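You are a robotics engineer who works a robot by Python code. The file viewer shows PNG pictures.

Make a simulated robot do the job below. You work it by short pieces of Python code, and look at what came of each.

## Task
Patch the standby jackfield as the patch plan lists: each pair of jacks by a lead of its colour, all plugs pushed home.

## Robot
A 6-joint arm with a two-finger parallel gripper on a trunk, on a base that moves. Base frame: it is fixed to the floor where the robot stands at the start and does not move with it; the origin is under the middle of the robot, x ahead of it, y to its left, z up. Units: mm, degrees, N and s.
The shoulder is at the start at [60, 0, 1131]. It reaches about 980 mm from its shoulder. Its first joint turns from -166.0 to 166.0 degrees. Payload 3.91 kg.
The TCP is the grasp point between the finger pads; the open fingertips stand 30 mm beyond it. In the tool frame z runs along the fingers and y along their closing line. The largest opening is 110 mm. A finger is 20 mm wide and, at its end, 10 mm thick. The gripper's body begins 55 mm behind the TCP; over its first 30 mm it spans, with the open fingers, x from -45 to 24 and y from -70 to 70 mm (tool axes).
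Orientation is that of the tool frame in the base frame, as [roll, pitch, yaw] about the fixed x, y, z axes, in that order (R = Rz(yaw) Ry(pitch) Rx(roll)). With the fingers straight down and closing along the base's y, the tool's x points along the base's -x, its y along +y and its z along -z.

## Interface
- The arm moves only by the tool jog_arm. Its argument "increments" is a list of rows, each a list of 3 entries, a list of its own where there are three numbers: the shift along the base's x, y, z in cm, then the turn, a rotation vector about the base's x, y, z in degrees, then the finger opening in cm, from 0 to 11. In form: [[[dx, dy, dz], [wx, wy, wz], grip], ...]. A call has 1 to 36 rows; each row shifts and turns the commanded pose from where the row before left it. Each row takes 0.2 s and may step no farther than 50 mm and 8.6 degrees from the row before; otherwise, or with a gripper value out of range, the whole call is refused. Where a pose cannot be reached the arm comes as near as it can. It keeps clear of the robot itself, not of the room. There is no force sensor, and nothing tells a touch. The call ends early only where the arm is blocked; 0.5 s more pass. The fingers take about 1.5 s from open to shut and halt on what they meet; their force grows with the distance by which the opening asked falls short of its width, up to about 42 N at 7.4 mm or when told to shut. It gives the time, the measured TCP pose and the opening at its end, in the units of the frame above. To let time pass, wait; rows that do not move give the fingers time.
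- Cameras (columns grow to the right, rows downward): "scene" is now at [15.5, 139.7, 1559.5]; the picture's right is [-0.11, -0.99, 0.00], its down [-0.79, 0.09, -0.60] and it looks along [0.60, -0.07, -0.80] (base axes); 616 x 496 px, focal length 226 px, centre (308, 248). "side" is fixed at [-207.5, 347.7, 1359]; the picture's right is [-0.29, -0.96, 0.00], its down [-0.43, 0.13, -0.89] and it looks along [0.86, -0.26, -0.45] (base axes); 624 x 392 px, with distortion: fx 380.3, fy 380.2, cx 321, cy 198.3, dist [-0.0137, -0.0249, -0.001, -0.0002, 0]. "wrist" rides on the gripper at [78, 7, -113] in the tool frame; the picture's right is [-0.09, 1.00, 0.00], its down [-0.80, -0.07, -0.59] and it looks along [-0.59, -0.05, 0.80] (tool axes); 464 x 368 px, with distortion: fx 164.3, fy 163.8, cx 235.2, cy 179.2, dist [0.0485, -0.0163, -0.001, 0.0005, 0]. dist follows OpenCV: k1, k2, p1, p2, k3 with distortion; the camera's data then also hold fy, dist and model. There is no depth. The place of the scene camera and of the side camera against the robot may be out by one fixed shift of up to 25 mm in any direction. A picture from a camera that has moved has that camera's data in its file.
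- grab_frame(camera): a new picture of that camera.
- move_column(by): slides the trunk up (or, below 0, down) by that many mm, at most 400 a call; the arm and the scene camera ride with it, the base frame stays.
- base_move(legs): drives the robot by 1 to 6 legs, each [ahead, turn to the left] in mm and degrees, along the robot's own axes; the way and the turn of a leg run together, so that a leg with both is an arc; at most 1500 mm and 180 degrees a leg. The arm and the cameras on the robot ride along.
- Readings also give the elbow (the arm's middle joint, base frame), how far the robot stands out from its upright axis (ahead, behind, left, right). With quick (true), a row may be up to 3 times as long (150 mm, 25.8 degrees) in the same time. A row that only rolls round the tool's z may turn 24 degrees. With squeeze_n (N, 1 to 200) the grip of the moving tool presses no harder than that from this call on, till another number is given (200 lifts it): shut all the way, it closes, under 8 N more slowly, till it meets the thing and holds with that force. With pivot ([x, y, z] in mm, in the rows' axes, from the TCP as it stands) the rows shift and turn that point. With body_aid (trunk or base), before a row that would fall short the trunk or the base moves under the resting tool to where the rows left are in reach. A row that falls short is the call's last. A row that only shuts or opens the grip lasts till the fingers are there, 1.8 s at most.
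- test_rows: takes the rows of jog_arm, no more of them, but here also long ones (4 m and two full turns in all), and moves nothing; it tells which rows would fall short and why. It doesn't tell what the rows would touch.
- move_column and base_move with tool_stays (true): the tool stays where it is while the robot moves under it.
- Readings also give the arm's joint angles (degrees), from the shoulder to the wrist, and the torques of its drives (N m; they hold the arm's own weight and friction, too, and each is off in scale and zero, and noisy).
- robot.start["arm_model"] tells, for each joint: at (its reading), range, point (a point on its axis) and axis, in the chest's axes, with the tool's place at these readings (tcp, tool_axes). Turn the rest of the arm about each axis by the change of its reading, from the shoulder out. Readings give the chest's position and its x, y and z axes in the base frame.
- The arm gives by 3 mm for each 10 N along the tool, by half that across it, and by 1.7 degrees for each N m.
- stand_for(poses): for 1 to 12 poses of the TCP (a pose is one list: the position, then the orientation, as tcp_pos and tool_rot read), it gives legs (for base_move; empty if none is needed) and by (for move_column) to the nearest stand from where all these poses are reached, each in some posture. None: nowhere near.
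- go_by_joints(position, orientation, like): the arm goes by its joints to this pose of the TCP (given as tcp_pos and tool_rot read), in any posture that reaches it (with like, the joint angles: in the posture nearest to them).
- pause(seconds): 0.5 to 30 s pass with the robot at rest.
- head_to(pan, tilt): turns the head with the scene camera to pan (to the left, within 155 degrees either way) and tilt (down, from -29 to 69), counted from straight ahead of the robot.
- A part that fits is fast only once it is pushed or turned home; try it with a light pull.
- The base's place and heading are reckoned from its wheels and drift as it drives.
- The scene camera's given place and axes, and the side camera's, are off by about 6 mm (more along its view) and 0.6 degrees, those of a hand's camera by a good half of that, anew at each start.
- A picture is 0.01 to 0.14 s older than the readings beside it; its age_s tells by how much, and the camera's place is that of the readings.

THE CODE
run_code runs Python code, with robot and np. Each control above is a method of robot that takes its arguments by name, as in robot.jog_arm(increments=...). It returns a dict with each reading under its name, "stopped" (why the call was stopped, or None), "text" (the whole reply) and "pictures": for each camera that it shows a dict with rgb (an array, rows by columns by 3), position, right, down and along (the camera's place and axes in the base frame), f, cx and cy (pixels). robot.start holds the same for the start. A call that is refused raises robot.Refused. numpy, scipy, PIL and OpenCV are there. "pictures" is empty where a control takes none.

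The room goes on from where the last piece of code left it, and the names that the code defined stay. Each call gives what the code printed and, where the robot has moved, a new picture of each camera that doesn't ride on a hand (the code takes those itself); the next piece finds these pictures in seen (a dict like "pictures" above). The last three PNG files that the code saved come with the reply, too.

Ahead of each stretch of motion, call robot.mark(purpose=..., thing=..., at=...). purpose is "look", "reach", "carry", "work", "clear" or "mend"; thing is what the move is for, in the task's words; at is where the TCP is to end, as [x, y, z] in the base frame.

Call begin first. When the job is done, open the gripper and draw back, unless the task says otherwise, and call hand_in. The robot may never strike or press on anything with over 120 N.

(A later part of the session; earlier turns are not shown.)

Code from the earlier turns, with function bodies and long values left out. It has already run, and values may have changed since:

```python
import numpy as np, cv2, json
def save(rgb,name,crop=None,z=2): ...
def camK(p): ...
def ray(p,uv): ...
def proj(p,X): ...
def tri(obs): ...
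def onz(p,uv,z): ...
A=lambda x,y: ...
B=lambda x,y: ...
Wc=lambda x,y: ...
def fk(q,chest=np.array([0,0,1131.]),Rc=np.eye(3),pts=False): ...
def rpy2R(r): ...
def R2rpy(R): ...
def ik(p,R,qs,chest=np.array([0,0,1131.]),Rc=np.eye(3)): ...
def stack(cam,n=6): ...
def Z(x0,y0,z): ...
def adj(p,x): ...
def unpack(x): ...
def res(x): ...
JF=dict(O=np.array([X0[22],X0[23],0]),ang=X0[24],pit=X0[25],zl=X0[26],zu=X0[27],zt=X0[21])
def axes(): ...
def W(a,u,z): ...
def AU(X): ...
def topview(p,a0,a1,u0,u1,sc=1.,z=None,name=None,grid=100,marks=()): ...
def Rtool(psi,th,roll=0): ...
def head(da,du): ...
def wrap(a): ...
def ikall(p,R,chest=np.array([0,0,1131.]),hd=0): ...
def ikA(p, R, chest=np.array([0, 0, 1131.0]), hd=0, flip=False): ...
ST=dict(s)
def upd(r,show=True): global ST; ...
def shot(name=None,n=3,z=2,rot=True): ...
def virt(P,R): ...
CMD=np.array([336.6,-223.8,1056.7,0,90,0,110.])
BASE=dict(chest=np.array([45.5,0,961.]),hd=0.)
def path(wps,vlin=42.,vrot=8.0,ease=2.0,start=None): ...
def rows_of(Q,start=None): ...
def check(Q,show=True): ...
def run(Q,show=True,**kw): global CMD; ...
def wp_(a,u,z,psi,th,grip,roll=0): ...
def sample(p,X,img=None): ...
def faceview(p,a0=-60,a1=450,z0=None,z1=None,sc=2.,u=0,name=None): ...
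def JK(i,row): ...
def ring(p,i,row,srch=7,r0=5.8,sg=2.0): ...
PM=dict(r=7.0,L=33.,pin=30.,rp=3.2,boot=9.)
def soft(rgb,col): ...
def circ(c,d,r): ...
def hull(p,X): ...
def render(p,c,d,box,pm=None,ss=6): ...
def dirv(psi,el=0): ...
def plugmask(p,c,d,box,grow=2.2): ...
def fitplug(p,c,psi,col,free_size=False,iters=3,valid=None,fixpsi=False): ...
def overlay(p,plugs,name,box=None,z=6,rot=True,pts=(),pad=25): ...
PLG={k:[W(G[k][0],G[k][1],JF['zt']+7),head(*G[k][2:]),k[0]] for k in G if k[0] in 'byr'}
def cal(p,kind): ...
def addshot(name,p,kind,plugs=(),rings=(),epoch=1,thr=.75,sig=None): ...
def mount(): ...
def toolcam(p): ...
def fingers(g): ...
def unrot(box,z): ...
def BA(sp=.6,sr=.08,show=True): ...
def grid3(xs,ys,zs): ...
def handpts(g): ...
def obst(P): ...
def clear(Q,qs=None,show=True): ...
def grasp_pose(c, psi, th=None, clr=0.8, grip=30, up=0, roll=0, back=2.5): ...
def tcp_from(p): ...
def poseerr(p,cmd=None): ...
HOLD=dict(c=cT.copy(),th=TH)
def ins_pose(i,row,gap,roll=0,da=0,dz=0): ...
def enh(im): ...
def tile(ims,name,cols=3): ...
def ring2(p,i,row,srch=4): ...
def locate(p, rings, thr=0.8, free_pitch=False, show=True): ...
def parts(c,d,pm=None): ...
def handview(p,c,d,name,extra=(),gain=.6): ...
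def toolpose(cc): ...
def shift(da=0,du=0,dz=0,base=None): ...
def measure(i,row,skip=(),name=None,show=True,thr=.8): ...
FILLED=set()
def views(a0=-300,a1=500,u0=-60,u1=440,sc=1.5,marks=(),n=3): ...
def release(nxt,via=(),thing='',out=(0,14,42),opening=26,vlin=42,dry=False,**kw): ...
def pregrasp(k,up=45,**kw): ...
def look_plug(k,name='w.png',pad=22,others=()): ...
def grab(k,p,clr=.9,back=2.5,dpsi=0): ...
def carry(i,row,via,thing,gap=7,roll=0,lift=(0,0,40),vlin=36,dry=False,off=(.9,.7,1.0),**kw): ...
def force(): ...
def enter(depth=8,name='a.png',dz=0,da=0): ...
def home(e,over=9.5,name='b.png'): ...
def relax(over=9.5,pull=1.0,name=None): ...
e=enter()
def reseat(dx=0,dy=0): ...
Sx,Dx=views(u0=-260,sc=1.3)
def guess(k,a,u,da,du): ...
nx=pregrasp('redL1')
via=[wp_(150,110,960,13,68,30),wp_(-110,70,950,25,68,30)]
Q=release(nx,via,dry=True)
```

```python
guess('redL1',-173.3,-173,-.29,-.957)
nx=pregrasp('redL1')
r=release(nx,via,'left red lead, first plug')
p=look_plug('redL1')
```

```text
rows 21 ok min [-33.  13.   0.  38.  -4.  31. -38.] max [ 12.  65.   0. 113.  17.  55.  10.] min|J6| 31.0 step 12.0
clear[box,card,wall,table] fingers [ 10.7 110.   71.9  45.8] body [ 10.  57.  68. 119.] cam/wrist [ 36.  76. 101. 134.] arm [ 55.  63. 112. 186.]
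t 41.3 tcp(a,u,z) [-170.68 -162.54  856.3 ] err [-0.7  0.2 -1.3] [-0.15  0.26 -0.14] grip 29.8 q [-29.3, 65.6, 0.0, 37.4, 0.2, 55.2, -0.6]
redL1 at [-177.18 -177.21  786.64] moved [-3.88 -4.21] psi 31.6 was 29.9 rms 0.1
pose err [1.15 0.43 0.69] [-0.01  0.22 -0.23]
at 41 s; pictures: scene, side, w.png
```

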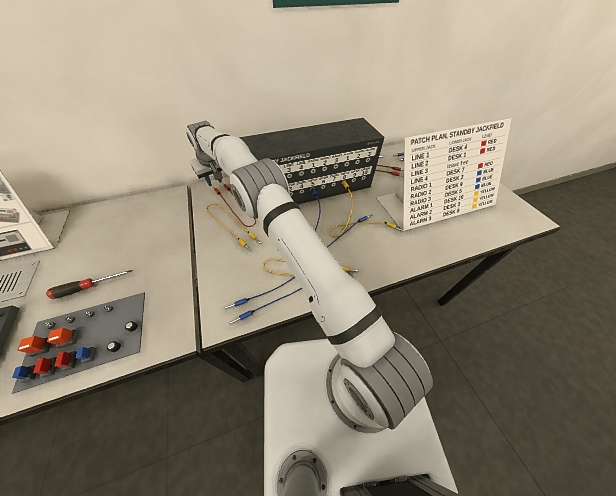

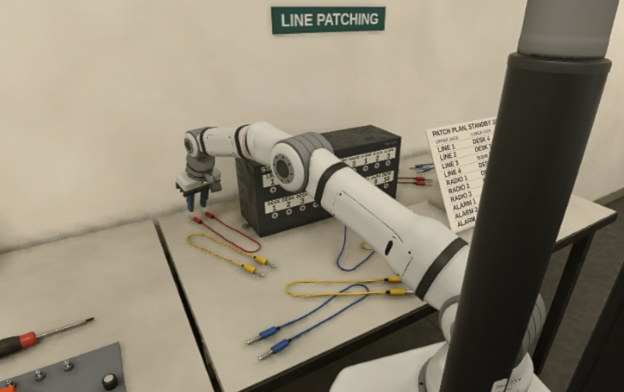

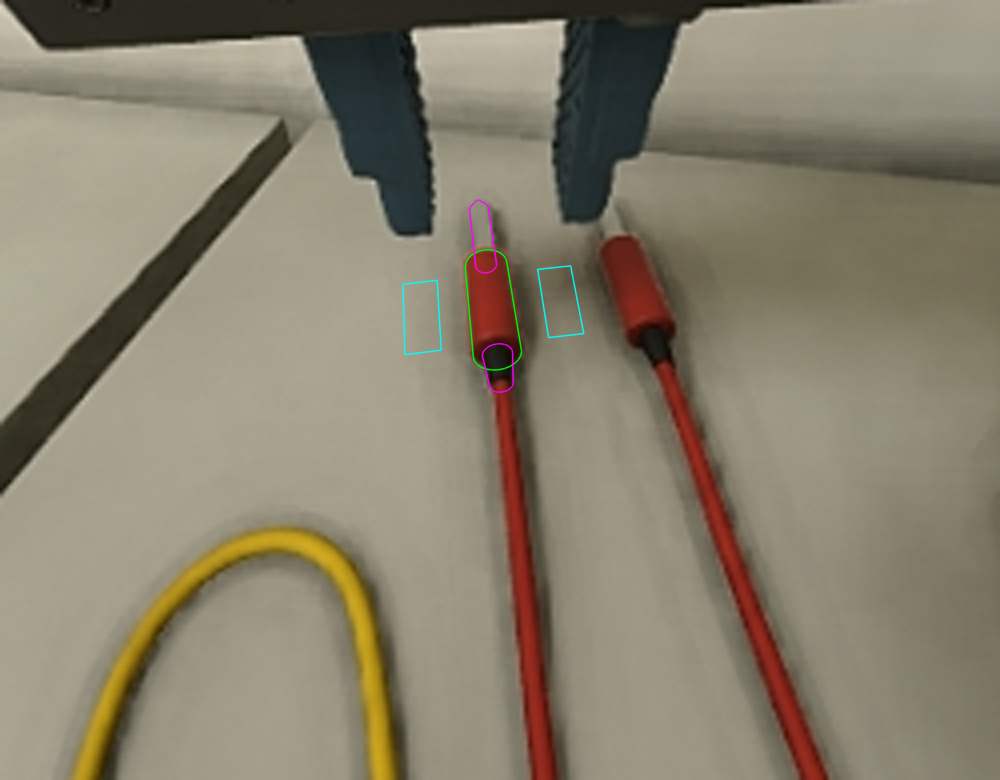

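```python
p=grab('redL1',p)
wps=[shift(0,5,45),wp_(-150,-120,1020,30,62,0),wp_(-135,-55,1340,28,35,0),wp_(-135,60,1385,25,30,0),wp_(-135,200,1370,22,35,0)]
Q=path(wps,vlin=42,ease=3);clear(Q);print(robot.test_rows(increments=rows_of(Q))['text'])
```

```text
t 43.2 tcp(a,u,z) [-174.02 -166.7   812.4 ] err [0.28 0.3  0.3 ] [-0.05  0.09  0.1 ] grip 12.2 q [-29.3, 69.2, 0.0, 37.0, 1.1, 52.1, -2.8]
pose err [2.14 0.49 0.36] [-0.09  0.19 -0.12] corner z 0.65
hold [ 0.97  0.   27.42] [ 0.34  0.   27.97]
rows 23 ok min [-46. -11.   0.  38. -24.  46.  -3.] max [-29.  68.   0.  87.   1.  56.  29.] min|J6| 46.0 step 7.0
clear[box,card,wall,table] fingers [ 77.8 566.8  73.6   7. ] body [ 33. 515.  65.  81.] cam/wrist [ 57. 524.  98.  95.] arm [ 35. 419. 109. 169.]
every row is in reach
at 43 s; pictures: scene, side
```

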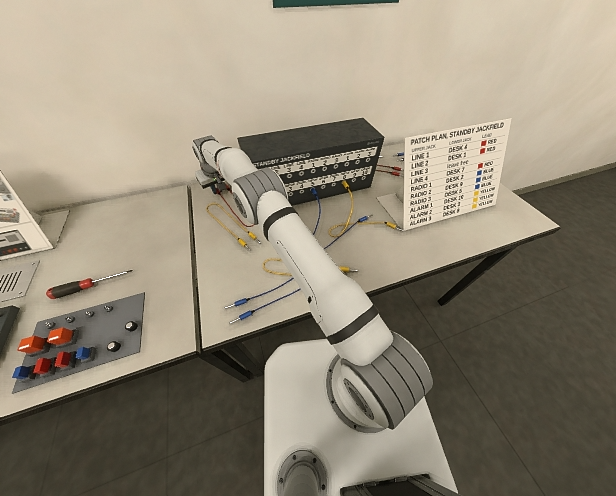

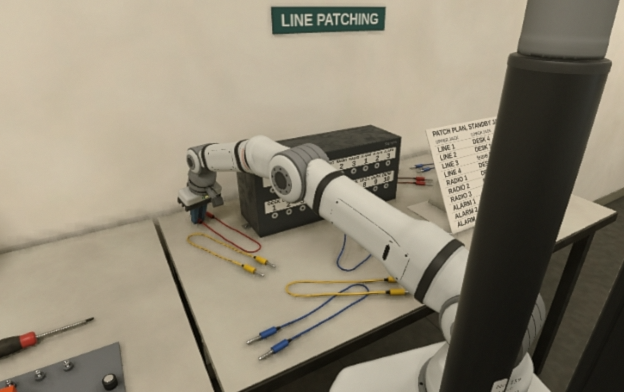

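```python
wps=[shift(0,5,45),wp_(-150,-120,1020,30,62,0),wp_(-135,-75,1340,28,35,0),wp_(-135,30,1410,25,30,0),wp_(-135,190,1400,22,35,0)]
Q=path(wps,vlin=42,ease=3);clear(Q)
robot.mark(purpose='carry',thing='red lead to DESK 7',at=ins_pose(7,'L',-31)[:3].round().tolist())
r=run(Q);p=shot('w.png')
```

```text
rows 23 ok min [-45.  -8.   0.  38. -22.  51.  -3.] max [-29.  68.   0.  79.   1.  58.  26.] min|J6| 51.0 step 8.0
clear[box,card,wall,table] fingers [ 78.2 567.4  73.6   7.2] body [ 32. 516.  65.  81.] cam/wrist [ 57. 524.  98.  96.] arm [ 35. 419. 109. 169.]
t 48.3 tcp(a,u,z) [-134.86  188.69 1401.8 ] err [1.31 0.16 1.8 ] [0.18 0.18 0.03] grip 12.2 q [-44.7, -7.9, 0.0, 79.1, -21.7, 57.9, 25.6]
at 48 s; pictures: scene, side, w.png
```

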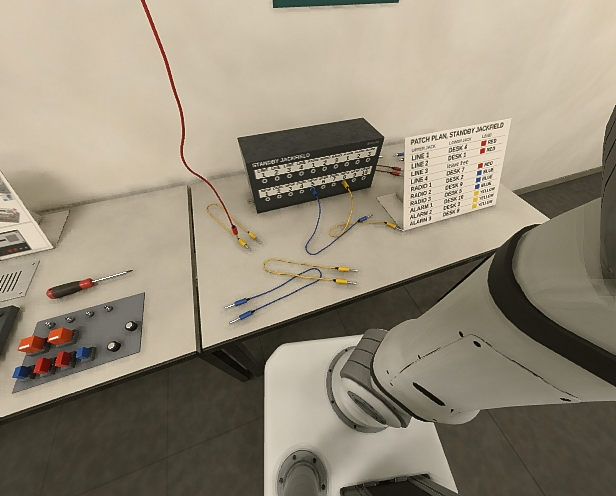

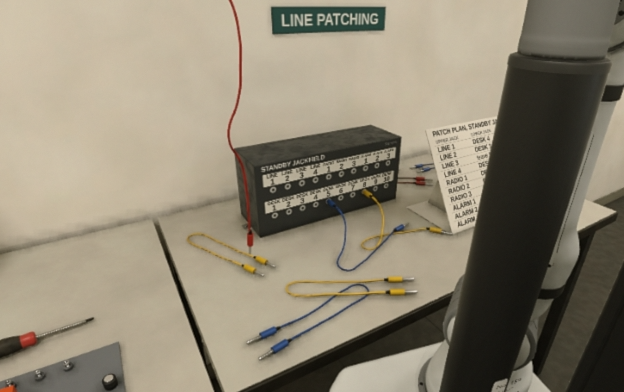

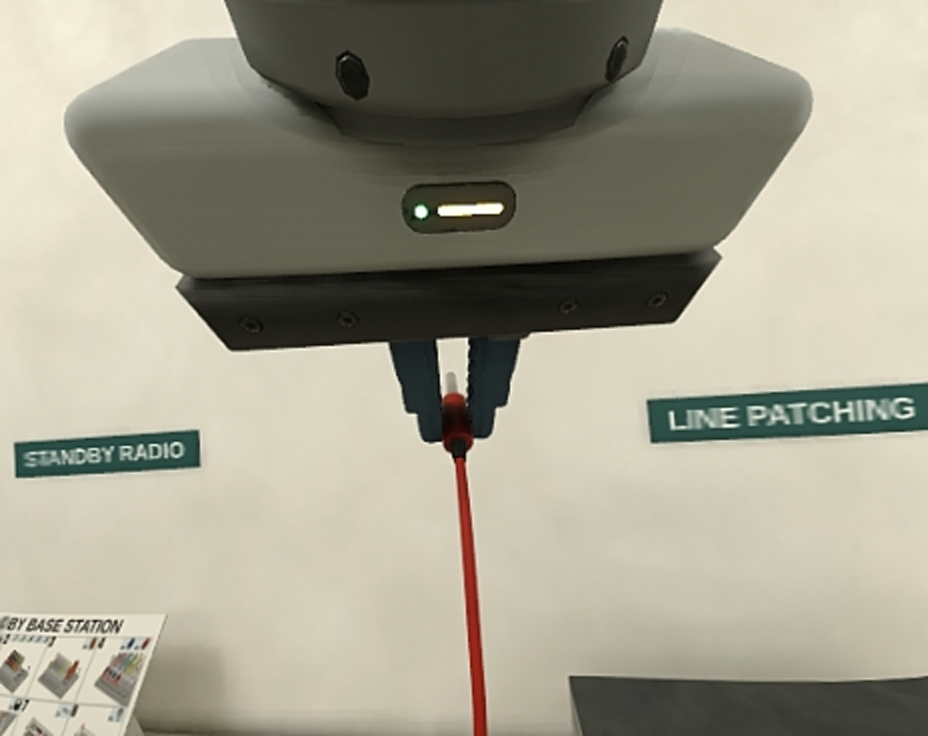

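```python
Sx=cal(stack('scene',2)[0],'s');Dx=cal(stack('side',2)[0],'d')
save(Sx['rgb'],'a.png',(205,200,265,260),10);save(Dx['rgb'],'b.png',(220,210,280,270),10)
def blob(p,uv,col,rad=7):
    M=soft(p['rgb'],col);y,x=np.mgrid[:M.shape[0],:M.shape[1]];uv=np.array(uv,float)
    for _ in range(3):
        w=M**3*(np.hypot(x-uv[0],y-uv[1])<rad);uv=np.array([(w*x).sum(),(w*y).sum()])/w.sum()
    return uv
a=blob(Sx,(235,231),'r',5);b=blob(Dx,(250,239),'r',7);X,e=tri([(Sx,a),(Dx,b)]);print(a,b,AU(X),e)
```

```text
[236.   233.97] [250.41 239.92] [-127.77  180.39  899.08] [3.9, 3.9]
at 51 s; pictures: a.png, b.png
```

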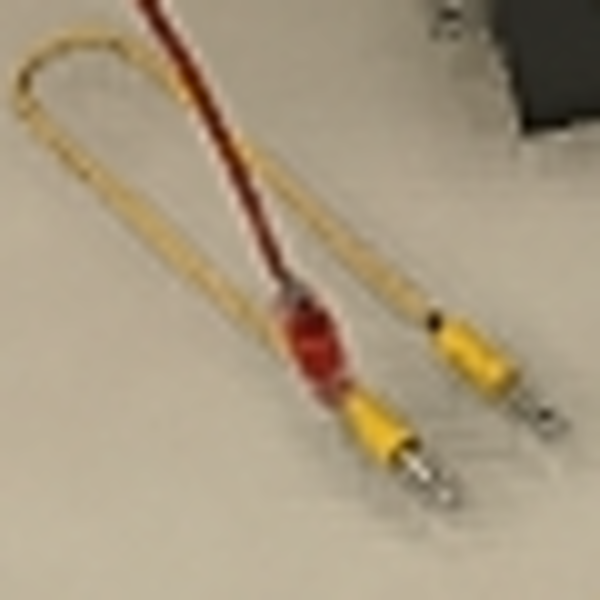

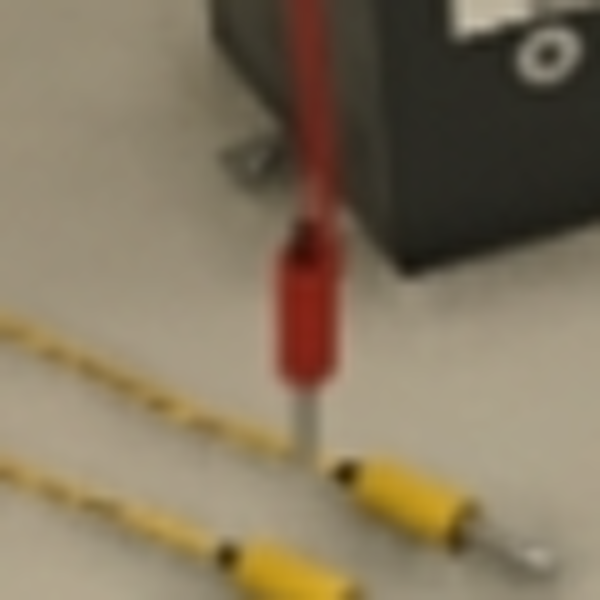

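```python
via=[wp_(-110,200,1265,20,40,0),wp_(20,200,1150,16,52,0),wp_(150,175,1020,13,64,0),wp_(235,125,920,13,68,0)]
e,ax,p=carry(7,'L',via,'red lead to DESK 7',lift=(-12,8,-62),vlin=36)
```

```text
rows 23 ok min [-48. -16.   0.  81. -28.  26. -38.] max [ 10.  31.   0. 121.  19.  57.  35.] min|J6| 26.0 step 7.0
clear[box,card,wall,table] fingers [ 41.6 148.3 303.6  52.9] body [ 41.  96. 303. 126.] cam/wrist [ 67. 119. 329. 141.] arm [ 93. 108. 341. 215.]
clear[box,card,wall,table] fingers [  4.3 172.6 266.3  53.6] body [  4. 109. 266. 127.] cam/wrist [ 29. 118. 291. 142.] arm [ 93. 108. 341. 215.]
t 56.3 tcp(a,u,z) [254.44  62.85 864.3 ] err [-1.08  1.19 -0.42] [ 0.14 -0.17 -0.15] grip 12.2 q [8.6, 30.5, 0.0, 104.3, 19.0, 25.7, -37.3]
tip-jack [-1.79  7.67 -0.03] axis [0.07 0.08] rings ['U3', 'L2', 'L3', 'L4', 'L9', 'L10'] hand-cmd(a,u,z) [-0.88  1.41  0.59] tq [-0.07, -15.29, -0.36, -4.35, 0.16, -0.33, -0.09]
at 56 s; pictures: scene, side, a.png, w.png
```

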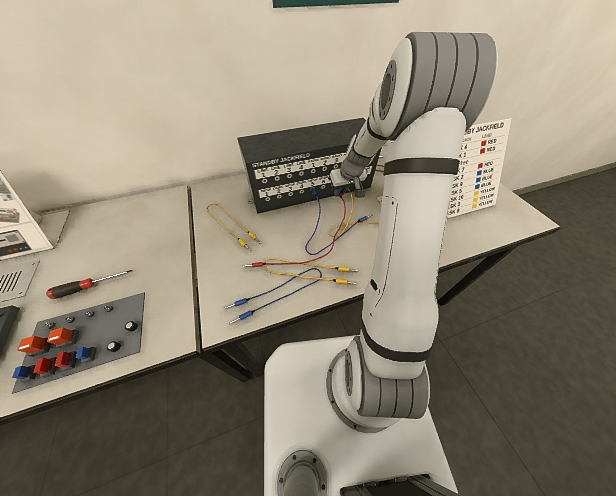

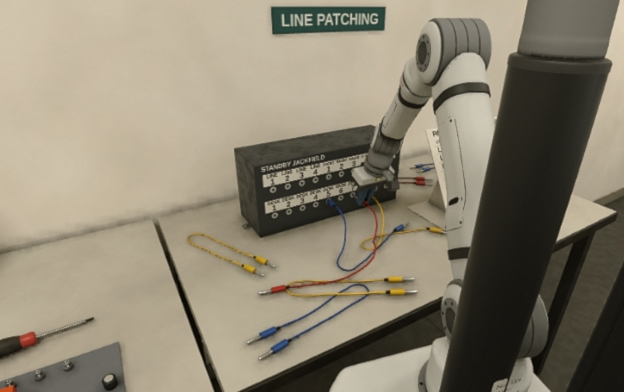

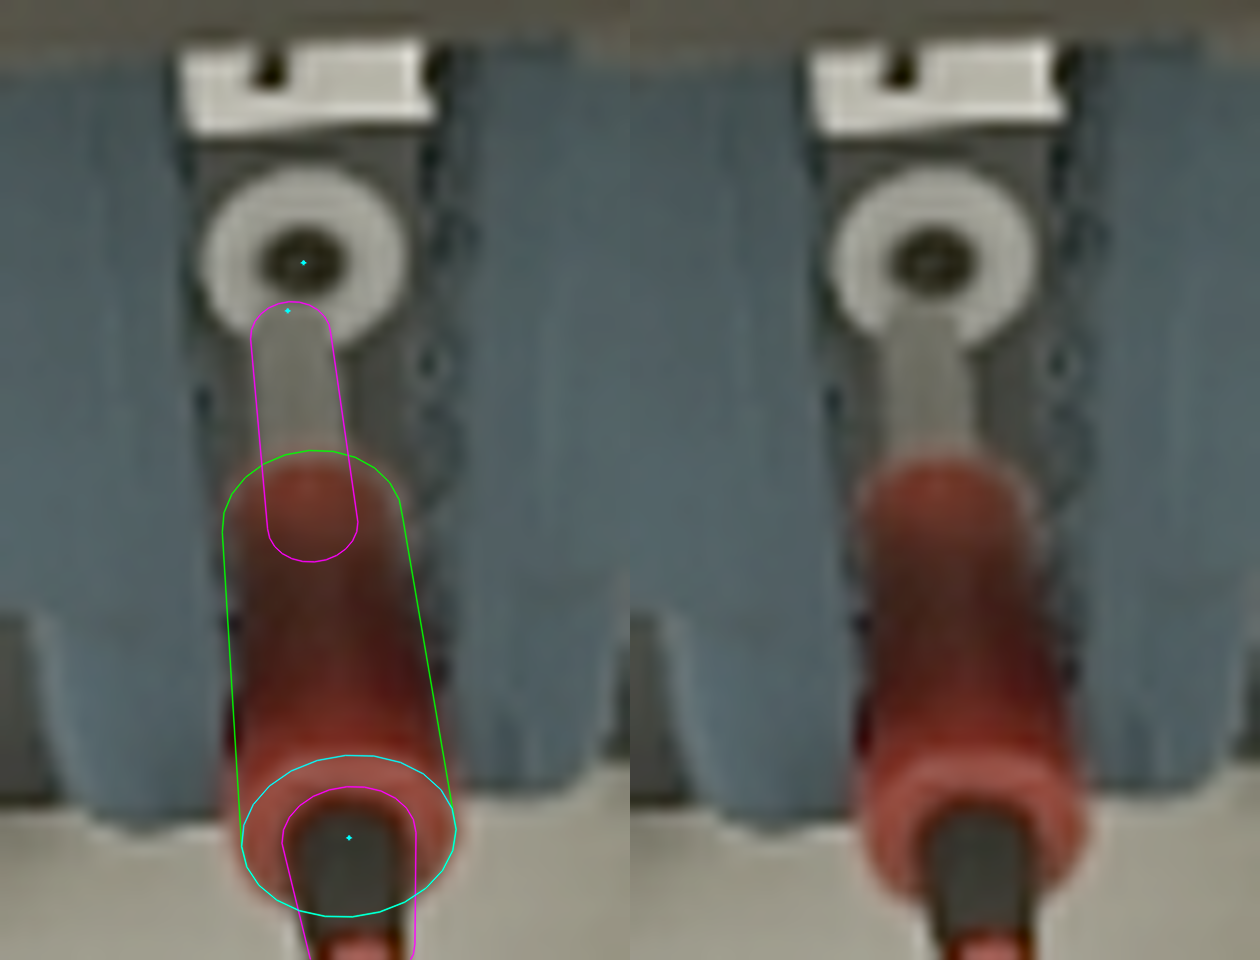

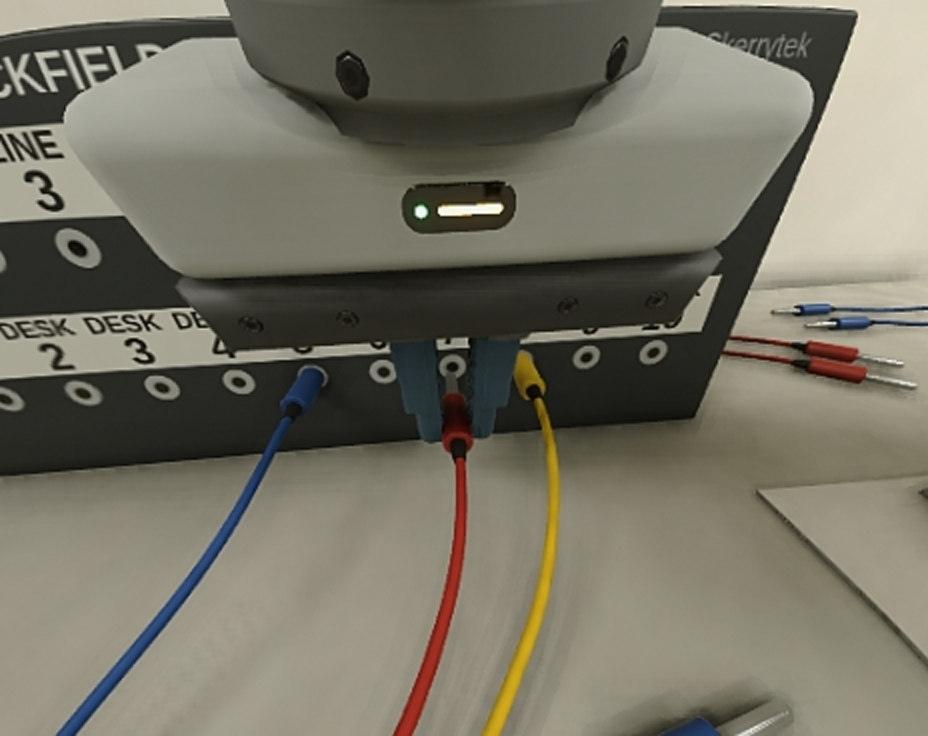

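```python
def insert(dx=0,dy=0,over=9.,**kw):
    reseat(dx,dy);e=enter(name=None,**kw)
    if e[1]>-6: measure(HOLD['i'],HOLD['row'],name='w.png');print('NOT IN');return False
    e1=home(e,over=over,name='w.png');lag=e1[1]+30.5+over
    print('lag',round(lag,1));e2=relax(lag,1.5);print('moved on pull',(e2-e1).round(2));return True
ok=insert(1,2)
Sx,Dx=views()
```

```text
correct 1.7107411577117944 0.403728368746215 gap 7.03353061096404
tip-jack [ 0.21 -8.41  0.05] axis [-0.01  0.07] rings ['U3', 'U4', 'L2', 'L3', 'L4', 'L9', 'L10'] hand-cmd(a,u,z) [-0.57  1.    0.65] tq [0.61, -14.94, -0.36, -4.58, 0.14, -0.31, -0.05]
tip-jack [  0.15 -30.49  -0.25] axis [-0.02 -0.89] rings ['U4', 'U10', 'L3', 'L4', 'L9', 'L10'] hand-cmd(a,u,z) [-0.54  9.56  1.29] tq [-4.05, -17.13, -0.4, -10.93, 1.2, -2.82, -0.01]
lag 9.0
tip-jack [  0.16 -30.5    0.15] axis [-0.08 -0.33] rings ['U4', 'U10', 'L3', 'L4', 'L9', 'L10'] hand-cmd(a,u,z) [-0.6  -0.7   1.14] tq [2.46, -16.05, -0.55, -4.31, -0.2, -0.18, 0.03]
moved on pull [ 0.01 -0.01  0.4 ]
at 60 s; pictures: scene, side, w.png, a.png, b.png
```

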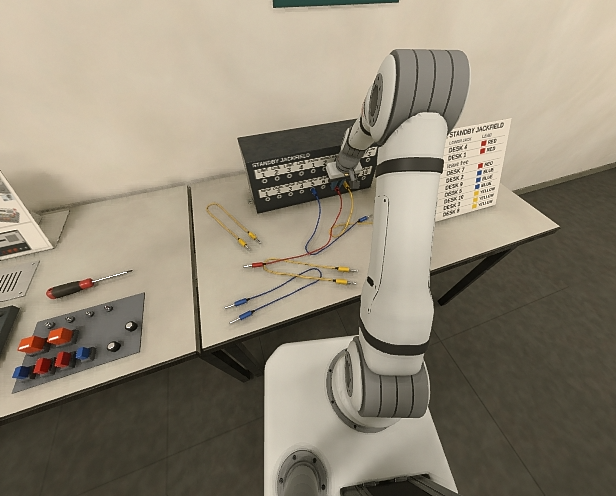

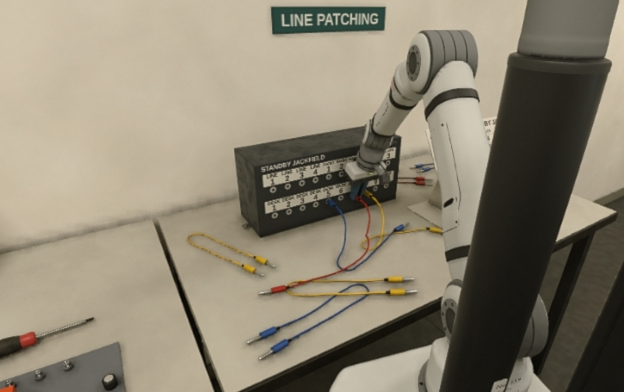

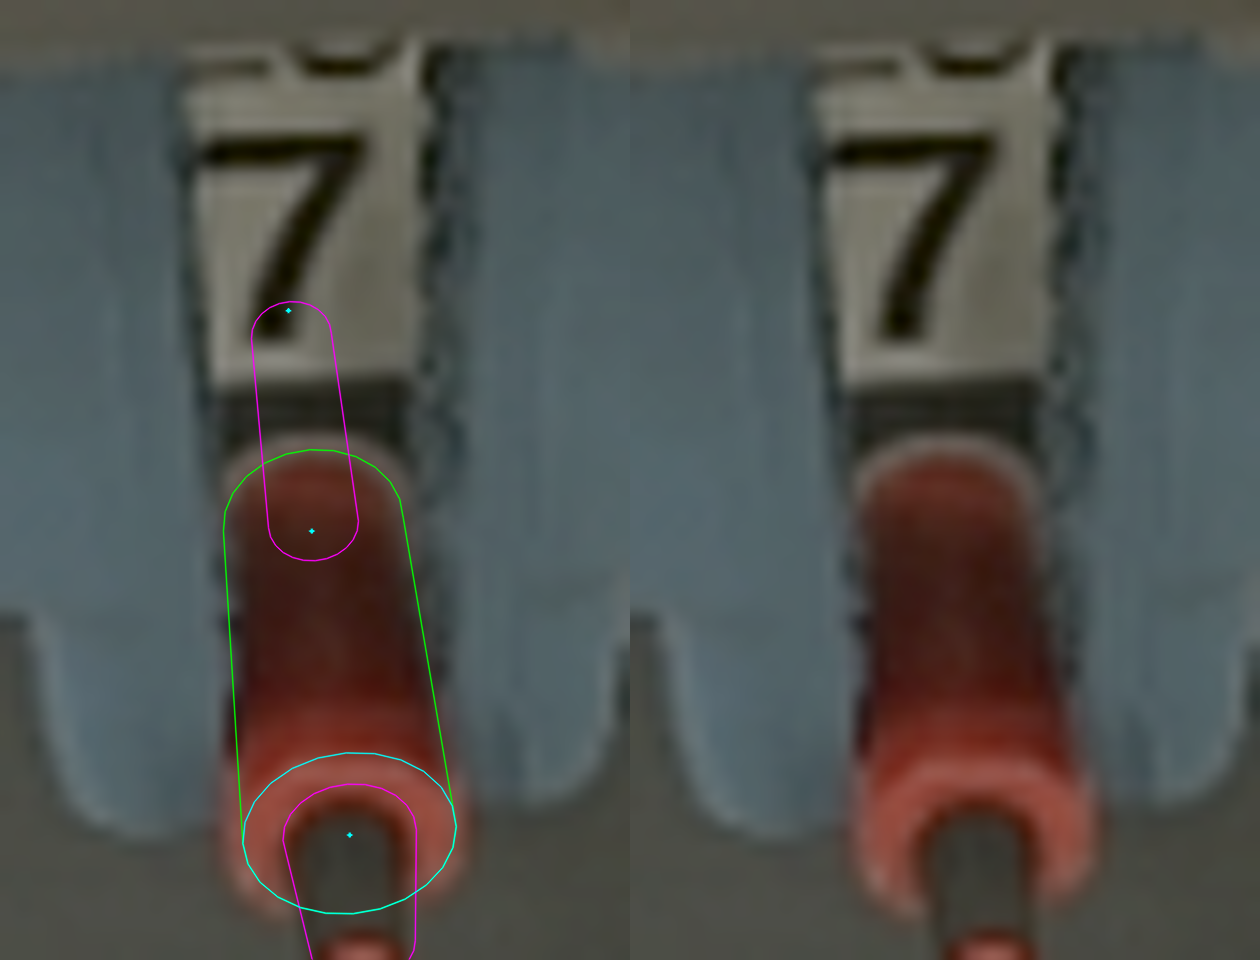

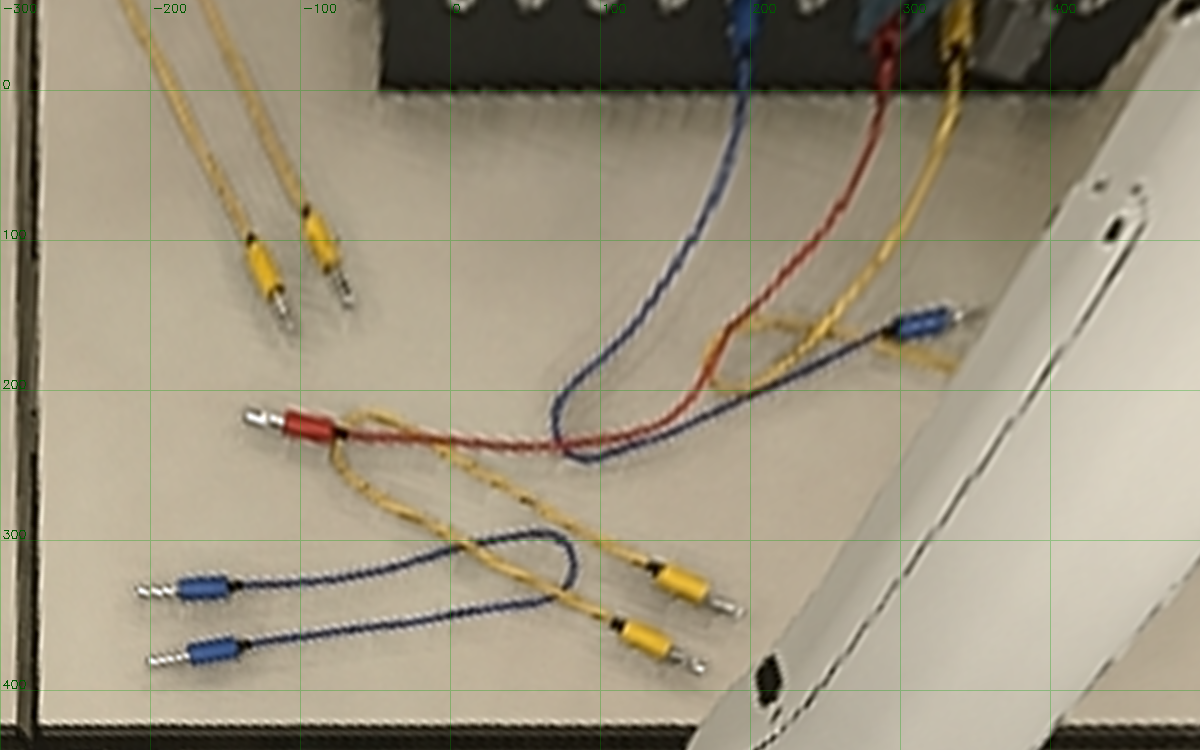

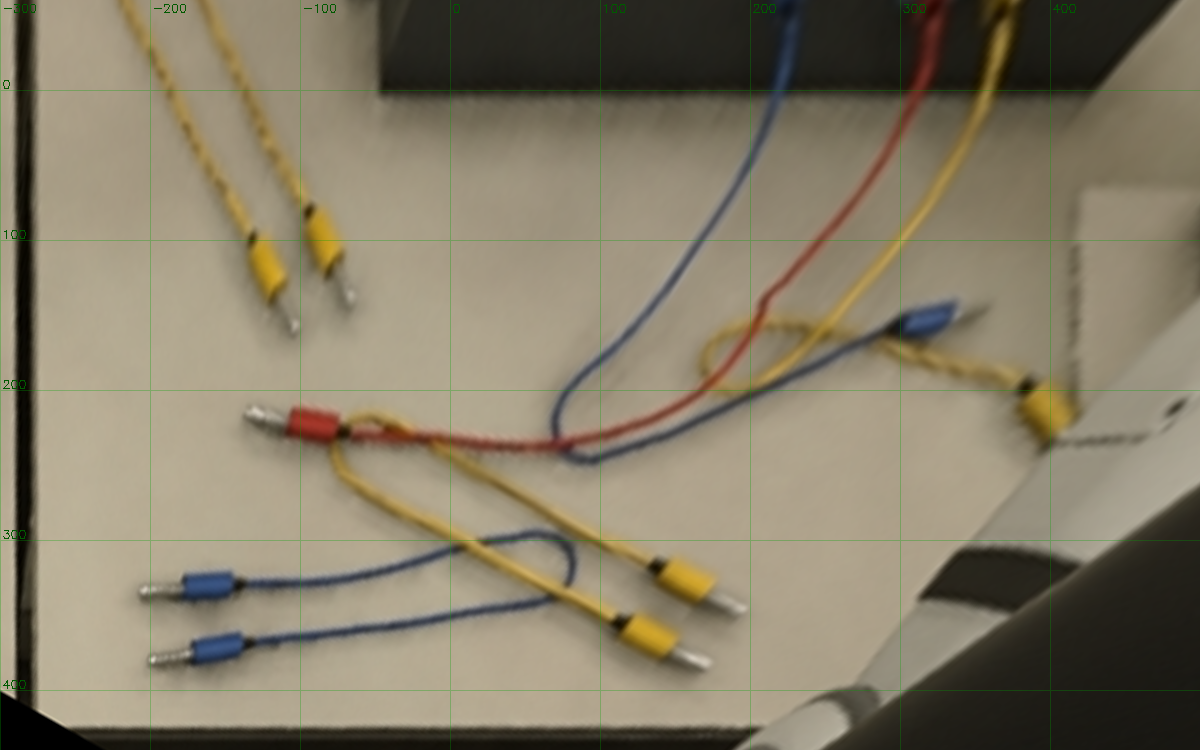

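```python
guess('blueM2',315,154,.97,-.22)
c,ps,_,_=fitplug(Dx,*PLG['blueM2'],iters=4,fixpsi=True);print(AU(c));PLG['blueM2'][0]=c
nx=pregrasp('blueM2',grip=26)
r=release(nx,[wp_(285,110,900,-25,68,26)],'middle blue lead, second plug')
p=look_plug('blueM2')
```

```text
[310.38 157.63 786.64]
rows 13 ok min [  7.  23.   0.  97. -35.  26. -33.] max [  9.  33.   0. 113.  15.  33.  85.] min|J6| 26.0 step 14.0
clear[box,card,wall,table] fingers [  8.5  99.9 270.5  45.8] body [  8.  80. 270. 119.] cam/wrist [ 34. 117. 296. 134.] arm [ 69. 105. 308. 208.]
t 63.6 tcp(a,u,z) [300.49 160.2  856.9 ] err [-0.26 -0.19 -0.7 ] [-0.09 -0.04  0.14] grip 26.2 q [7.0, 26.2, 0.0, 113.3, -35.2, 33.1, 85.5]
blueM2 at [308.79 157.98 786.64] moved [-1.58  0.35] psi -66.4 was -64.1 rms 0.12
pose err [0.29 0.76 1.36] [ 0.01 -0.11  0.07]
at 64 s; pictures: scene, side, w.png
```

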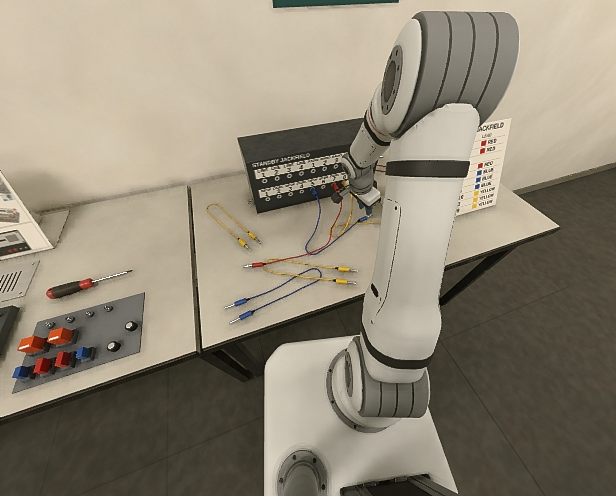

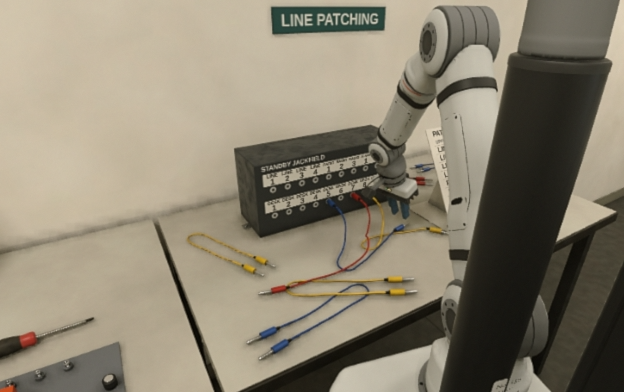

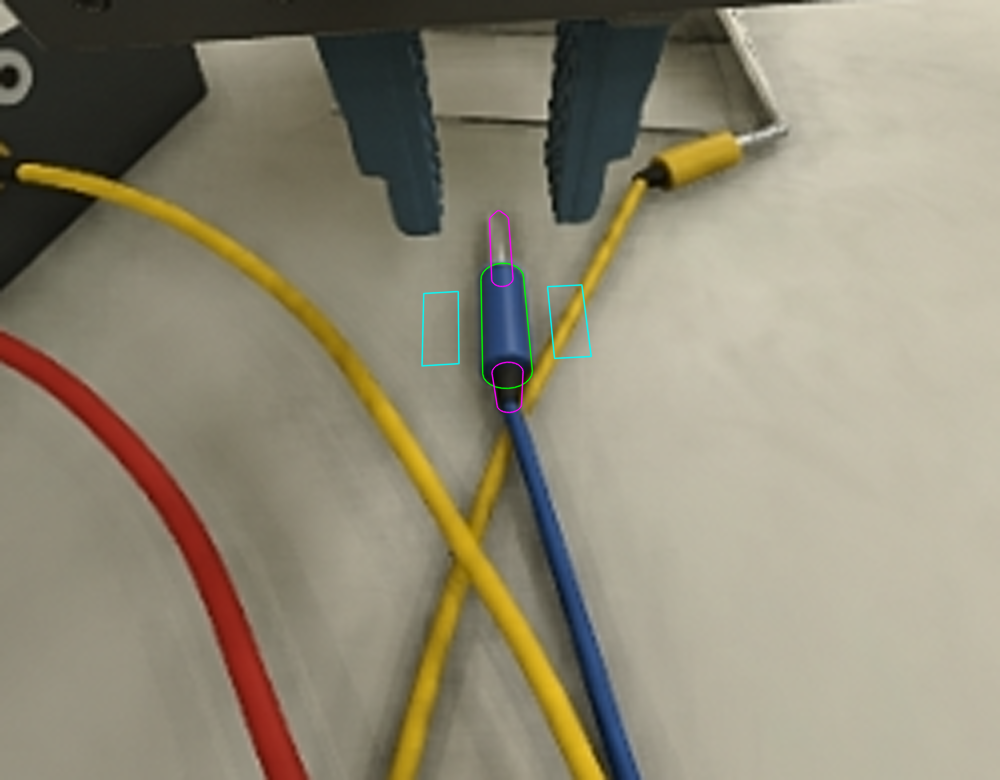

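```python
fu=unrot((110,10,360,205),4);c_=cal(p,'w');d=dirv(PLG['blueM2'][1]);rt=np.array([d[1],-d[0],0])
for uv in((640,182),(610,240),(580,300),(555,350),(530,400),(495,470)):
    X=onz(c_,fu(*uv),JF['zt']+2.3)-PLG['blueM2'][0];print(round(X@d,1),round(X@rt,1))
guess('yelM1',395,213,.55,.83);c,ps,e,_=fitplug(c_,onz(c_,fu(700,160),JF['zt']+6.4),PLG['yelM1'][1],'y',iters=4);print('yelM1',AU(c),ps,e);PLG['yelM1']=[c,ps,'y']
g=grasp_pose(PLG['blueM2'][0],PLG['blueM2'][1]);print('rear corner',(g[:3]+Rtool(*g[3:6])@[10,0,30]-PLG['blueM2'][0])@d)
for th in(68,60,80): clear([grasp_pose(c,ps,th=th)],qs=[ikA(grasp_pose(c,ps,th=th)[:3],Rtool(ps,th),BASE['chest'])])
```

```text
63.3 52.4
34.2 36.1
9.8 22.7
-7.0 13.4
-21.4 5.4
-38.3 -4.0
yelM1 [389.96 216.89 786.64] -132.09076596526117 0.1818010334052228
rear corner -8.2989697572272
clear[box,card,wall,table] fingers [159.4  17.6 421.4   0.8] body [118.   6. 380.  74.] cam/wrist [ 76.  20. 338.  89.] arm [ 86.  22. 347. 163.]
clear[box,card,wall,table] fingers [152.9  21.7 414.9   0.8] body [107.   3. 369.  67.] cam/wrist [ 66.  31. 328.  70.] arm [ 63.  37. 325. 149.]
clear[box,card,wall,table] fingers [170.2   4.2 432.2   0.8] body [136.  -2. 398.  82.] cam/wrist [ 94.   9. 356. 113.] arm [123.  15. 384. 174.]
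at 64 s; pictures: none, as the robot has not moved
```

```python
k='blueM2';e,_=poseerr(p)
g0=grasp_pose(PLG[k][0],PLG[k][1],clr=.9,grip=19,back=.8);g=g0.copy();g[:3]-=np.r_[e[:2],.9]
f1=g.copy();f1[:3]+=d*15;f0=f1.copy();f0[2]+=18;f2=f1.copy();f2[2]+=1.5;f3=g.copy();f3[:3]+=d*9
Q=np.r_[path([f0,f2],vlin=14,ease=1.2),[f3,(f3+g)/2,g]];clear(Q)
r=run(Q);p=shot(n=3);print(poseerr(p))
overlay(cal(p,'w'),[(PLG[k][0],d)],'a.png',box=(190,100,285,205),z=9);
```

```text
rows 8 ok min [  7.  27.   0. 112. -41.  30.  86.] max [  8.  32.   0. 114. -35.  33.  94.] min|J6| 30.0 step 2.0
clear[box,card,wall,table] fingers [123.8  91.7 385.8   0. ] body [ 88.  78. 350.  74.] cam/wrist [121. 109. 383.  88.] arm [112. 124. 373. 162.]
t 65.5 tcp(a,u,z) [299.54 159.88 814.5 ] err [-0.26  1.59  2.7 ] [-0.07  0.17 -0.02] grip 18.7 q [6.7, 31.2, 0.0, 113.7, -41.1, 29.8, 94.7]
(array([0.71, 1.26, 1.67]), array([-0.18, -0.04, -0.11]))
at 66 s; pictures: scene, side, a.png
```

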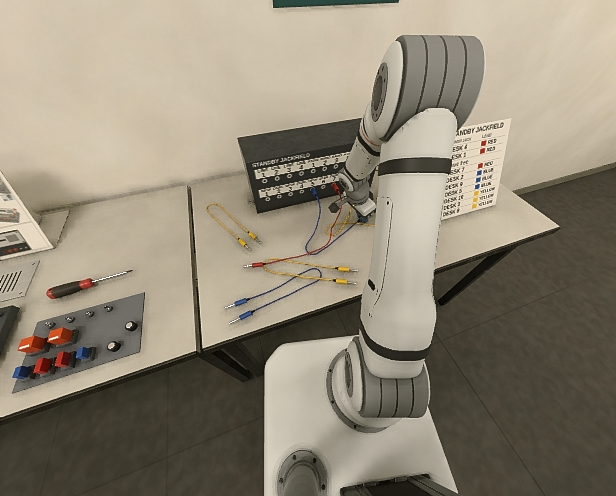

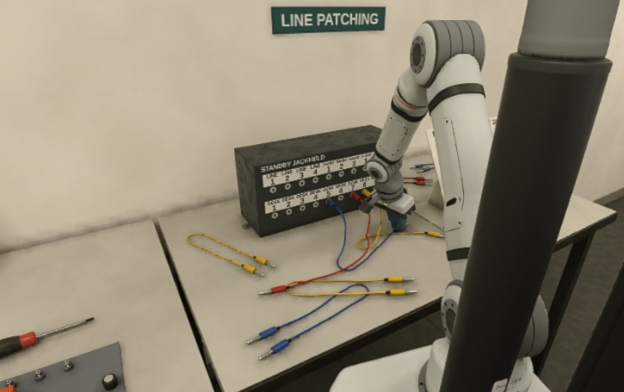

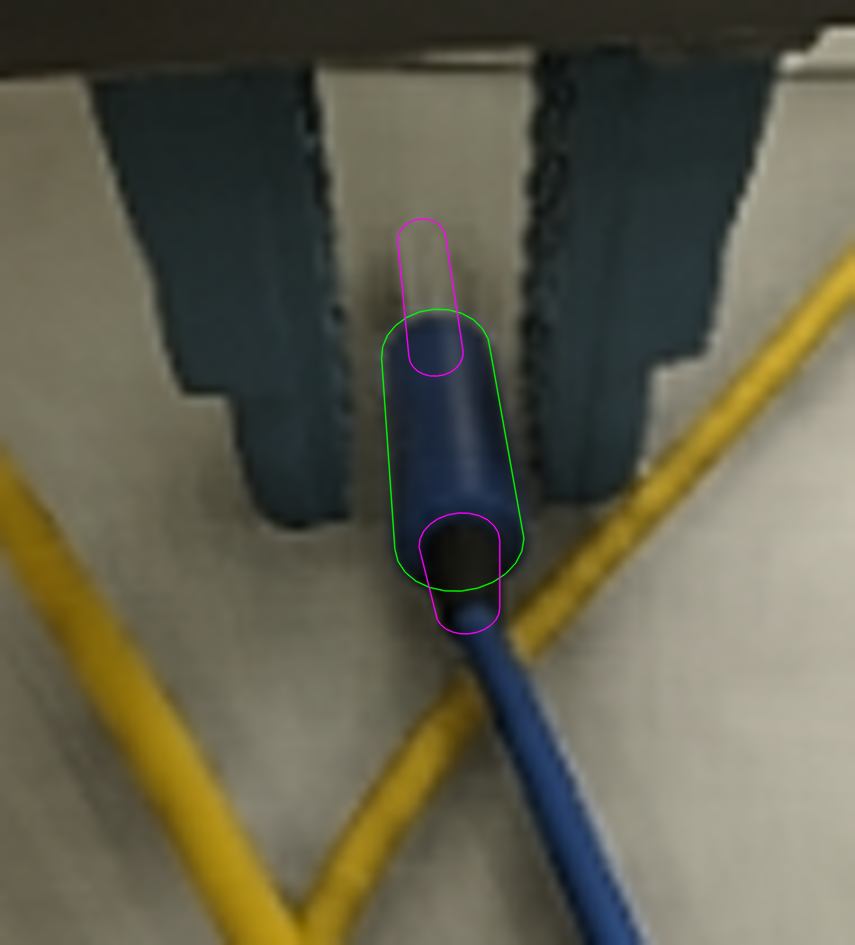

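```python
def shut(k,g0,dz=0):
    g=CMD.copy();g[2]+=dz;c=g.copy();c[6]=0
    r=run([g,c] if dz else [c]);p=shot(n=3);P,R=tcp_from(p);print('pose err',*poseerr(p),'corner z',((P+R@[10,0,30])[2]-JF['zt']).round(2))
    c=R.T@(PLG[k][0]-P);c[1]=0;cn=Rtool(*g0[3:6]).T@(PLG[k][0]-g0[:3]);cn[1]=0
    HOLD.clear();HOLD.update(c=(c+cn)/2,th=g0[4],k=k,p=p);print('hold',c,cn)
    assert 10<ST['grip_width']<14.5,'grip width'
    return p
p=shut('blueM2',g0,-.6)
e,ax,p=carry(7,'U',[wp_(275,140,925,-20,68,0)],'blue lead to RADIO 3',off=(0,1,1.2))
```

```text
t 66.4 tcp(a,u,z) [300.05 159.9  813.1 ] err [-0.16  1.09  1.9 ] [-0.35  0.05 -0.02] grip 12.5 q [6.7, 31.3, 0.0, 113.9, -41.5, 29.7, 95.2]
pose err [-0.96  2.02  1.95] [-0.16 -0.22 -0.06] corner z 1.35
hold [ 0.66  0.   28.37] [ 1.92  0.   27.33]
rows 15 ok min [  7.  17.   0. 100. -40.  27. -32.] max [ 10.  30.   0. 115.  14.  36.  93.] min|J6| 27.0 step 13.0
clear[box,card,wall,table] fingers [ 40.7 104.9 302.7   7.7] body [ 44.  87. 302.  81.] cam/wrist [ 89. 120. 328.  96.] arm [115. 128. 340. 170.]
clear[box,card,wall,table] fingers [  3.7 154.  265.7 131.7] body [ 20.  96. 265. 205.] cam/wrist [ 62. 122. 291. 220.] arm [138. 128. 340. 293.]
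t 69.9 tcp(a,u,z) [255.69  62.32 942.  ] err [-1.29  0.78 -0.58] [-0.02  0.1  -0.08] grip 12.5 q [8.6, 24.7, 0.0, 99.8, 13.6, 35.7, -31.3]
tip-jack [-0.24  6.92 -0.7 ] axis [ 0.01 -0.19] rings ['U2', 'U3', 'U4', 'U5', 'U9', 'U10', 'L1', 'L2', 'L3', 'L4', 'L6', 'L9', 'L10'] hand-cmd(a,u,z) [-0.26  0.83  0.38] tq [-0.27, -14.83, -0.58, -5.05, 0.27, -0.36, -0.01]
at 70 s; pictures: scene, side, a.png, w.png
```

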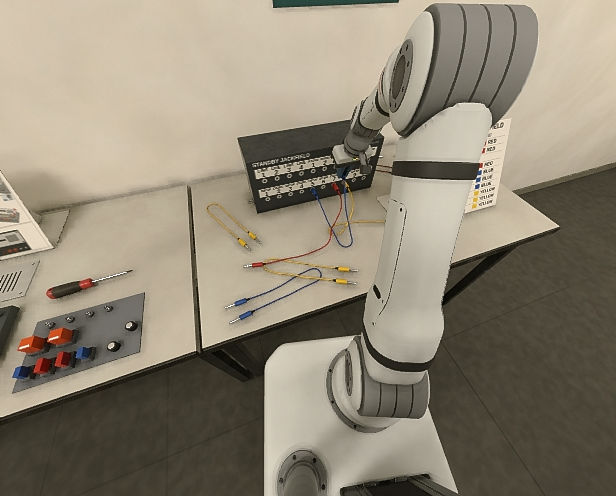

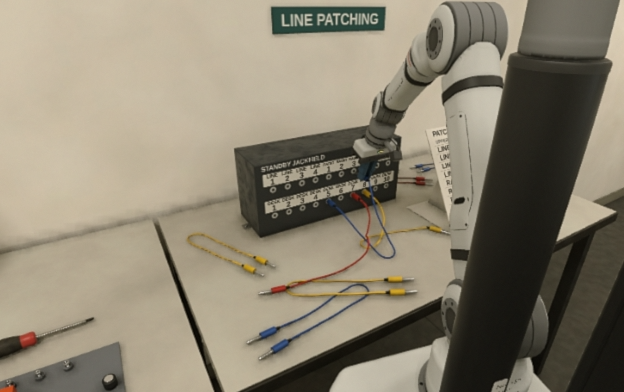

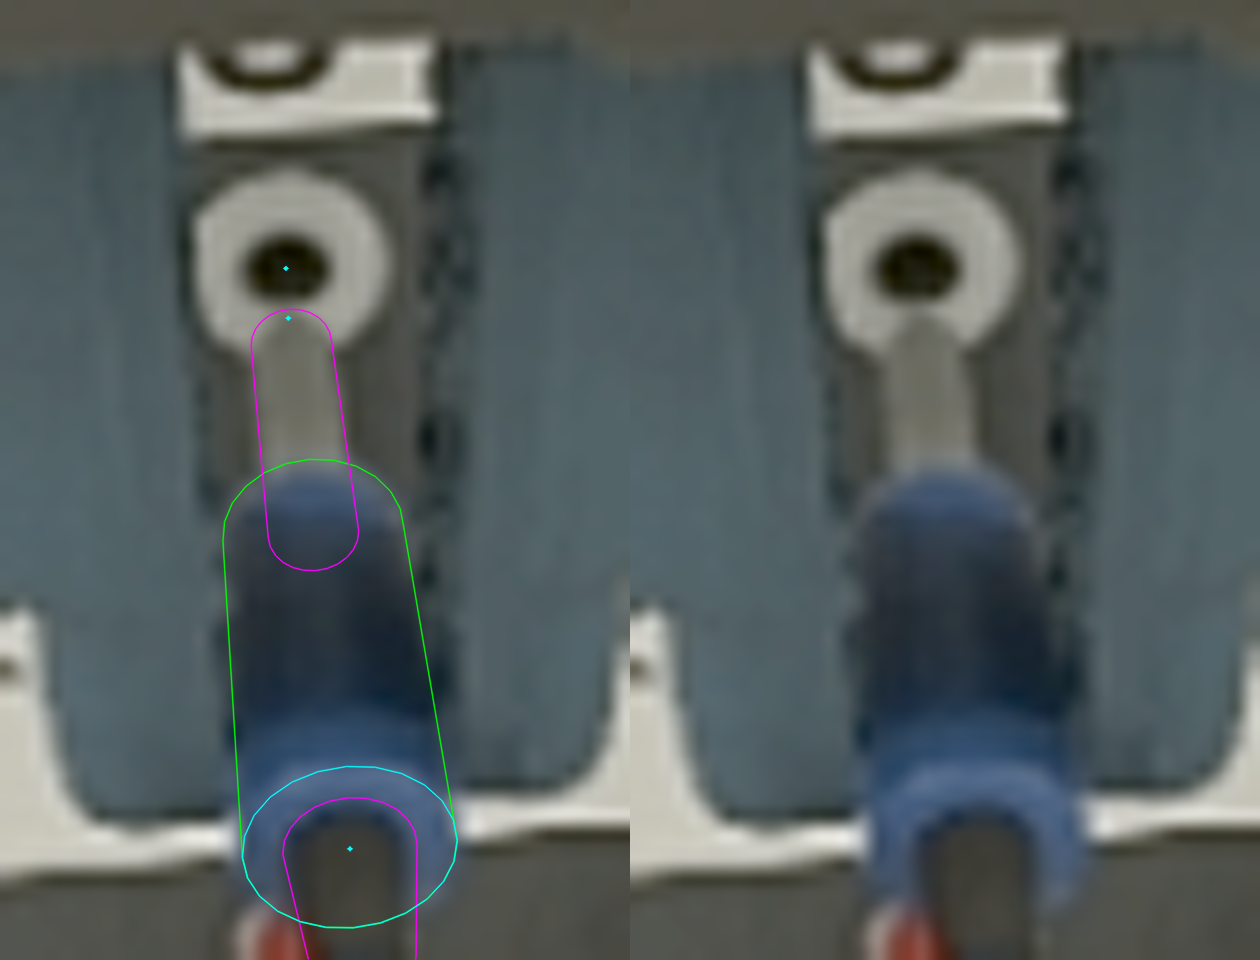

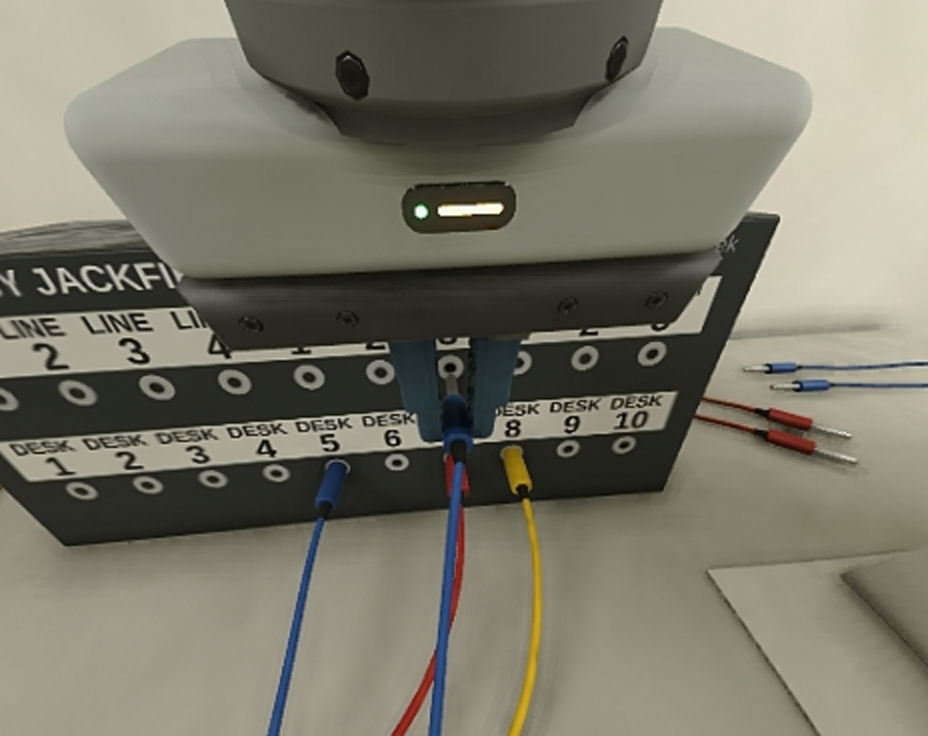

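```python
ok=insert(0,1)
Sx,Dx=views()
```

```text
correct 0.24234633500600467 1.0859170582240267 gap 6.395334266224525
tip-jack [-0.08 -7.06  1.28] axis [ 0.03 -0.03] rings ['U2', 'U3', 'U4', 'U5', 'U9', 'U10', 'L1', 'L2', 'L3', 'L4', 'L6', 'L9', 'L10'] hand-cmd(a,u,z) [-0.34  1.84  1.51] tq [-0.41, -13.21, -0.27, -4.59, 0.07, -0.48, 0.0]
tip-jack [ -0.01 -29.95   0.77] axis [-0.05 -1.13] rings ['U3', 'U4', 'U5', 'U9', 'U10', 'L1', 'L2', 'L3', 'L4', 'L6', 'L9', 'L10'] hand-cmd(a,u,z) [-0.11 10.88  2.07] tq [-5.98, -14.92, -0.24, -11.72, 1.57, -3.68, 0.03]
lag 9.6
tip-jack [  0.04 -29.94   0.81] axis [-0.   -0.34] rings ['U3', 'U4', 'U5', 'U9', 'U10', 'L1', 'L2', 'L3', 'L4', 'L6', 'L9', 'L10'] hand-cmd(a,u,z) [-0.18  0.2   1.34] tq [-0.14, -14.07, -0.27, -4.37, 0.15, -0.27, -0.04]
moved on pull [0.04 0.01 0.03]
at 73 s; pictures: scene, side, w.png, a.png, b.png
```

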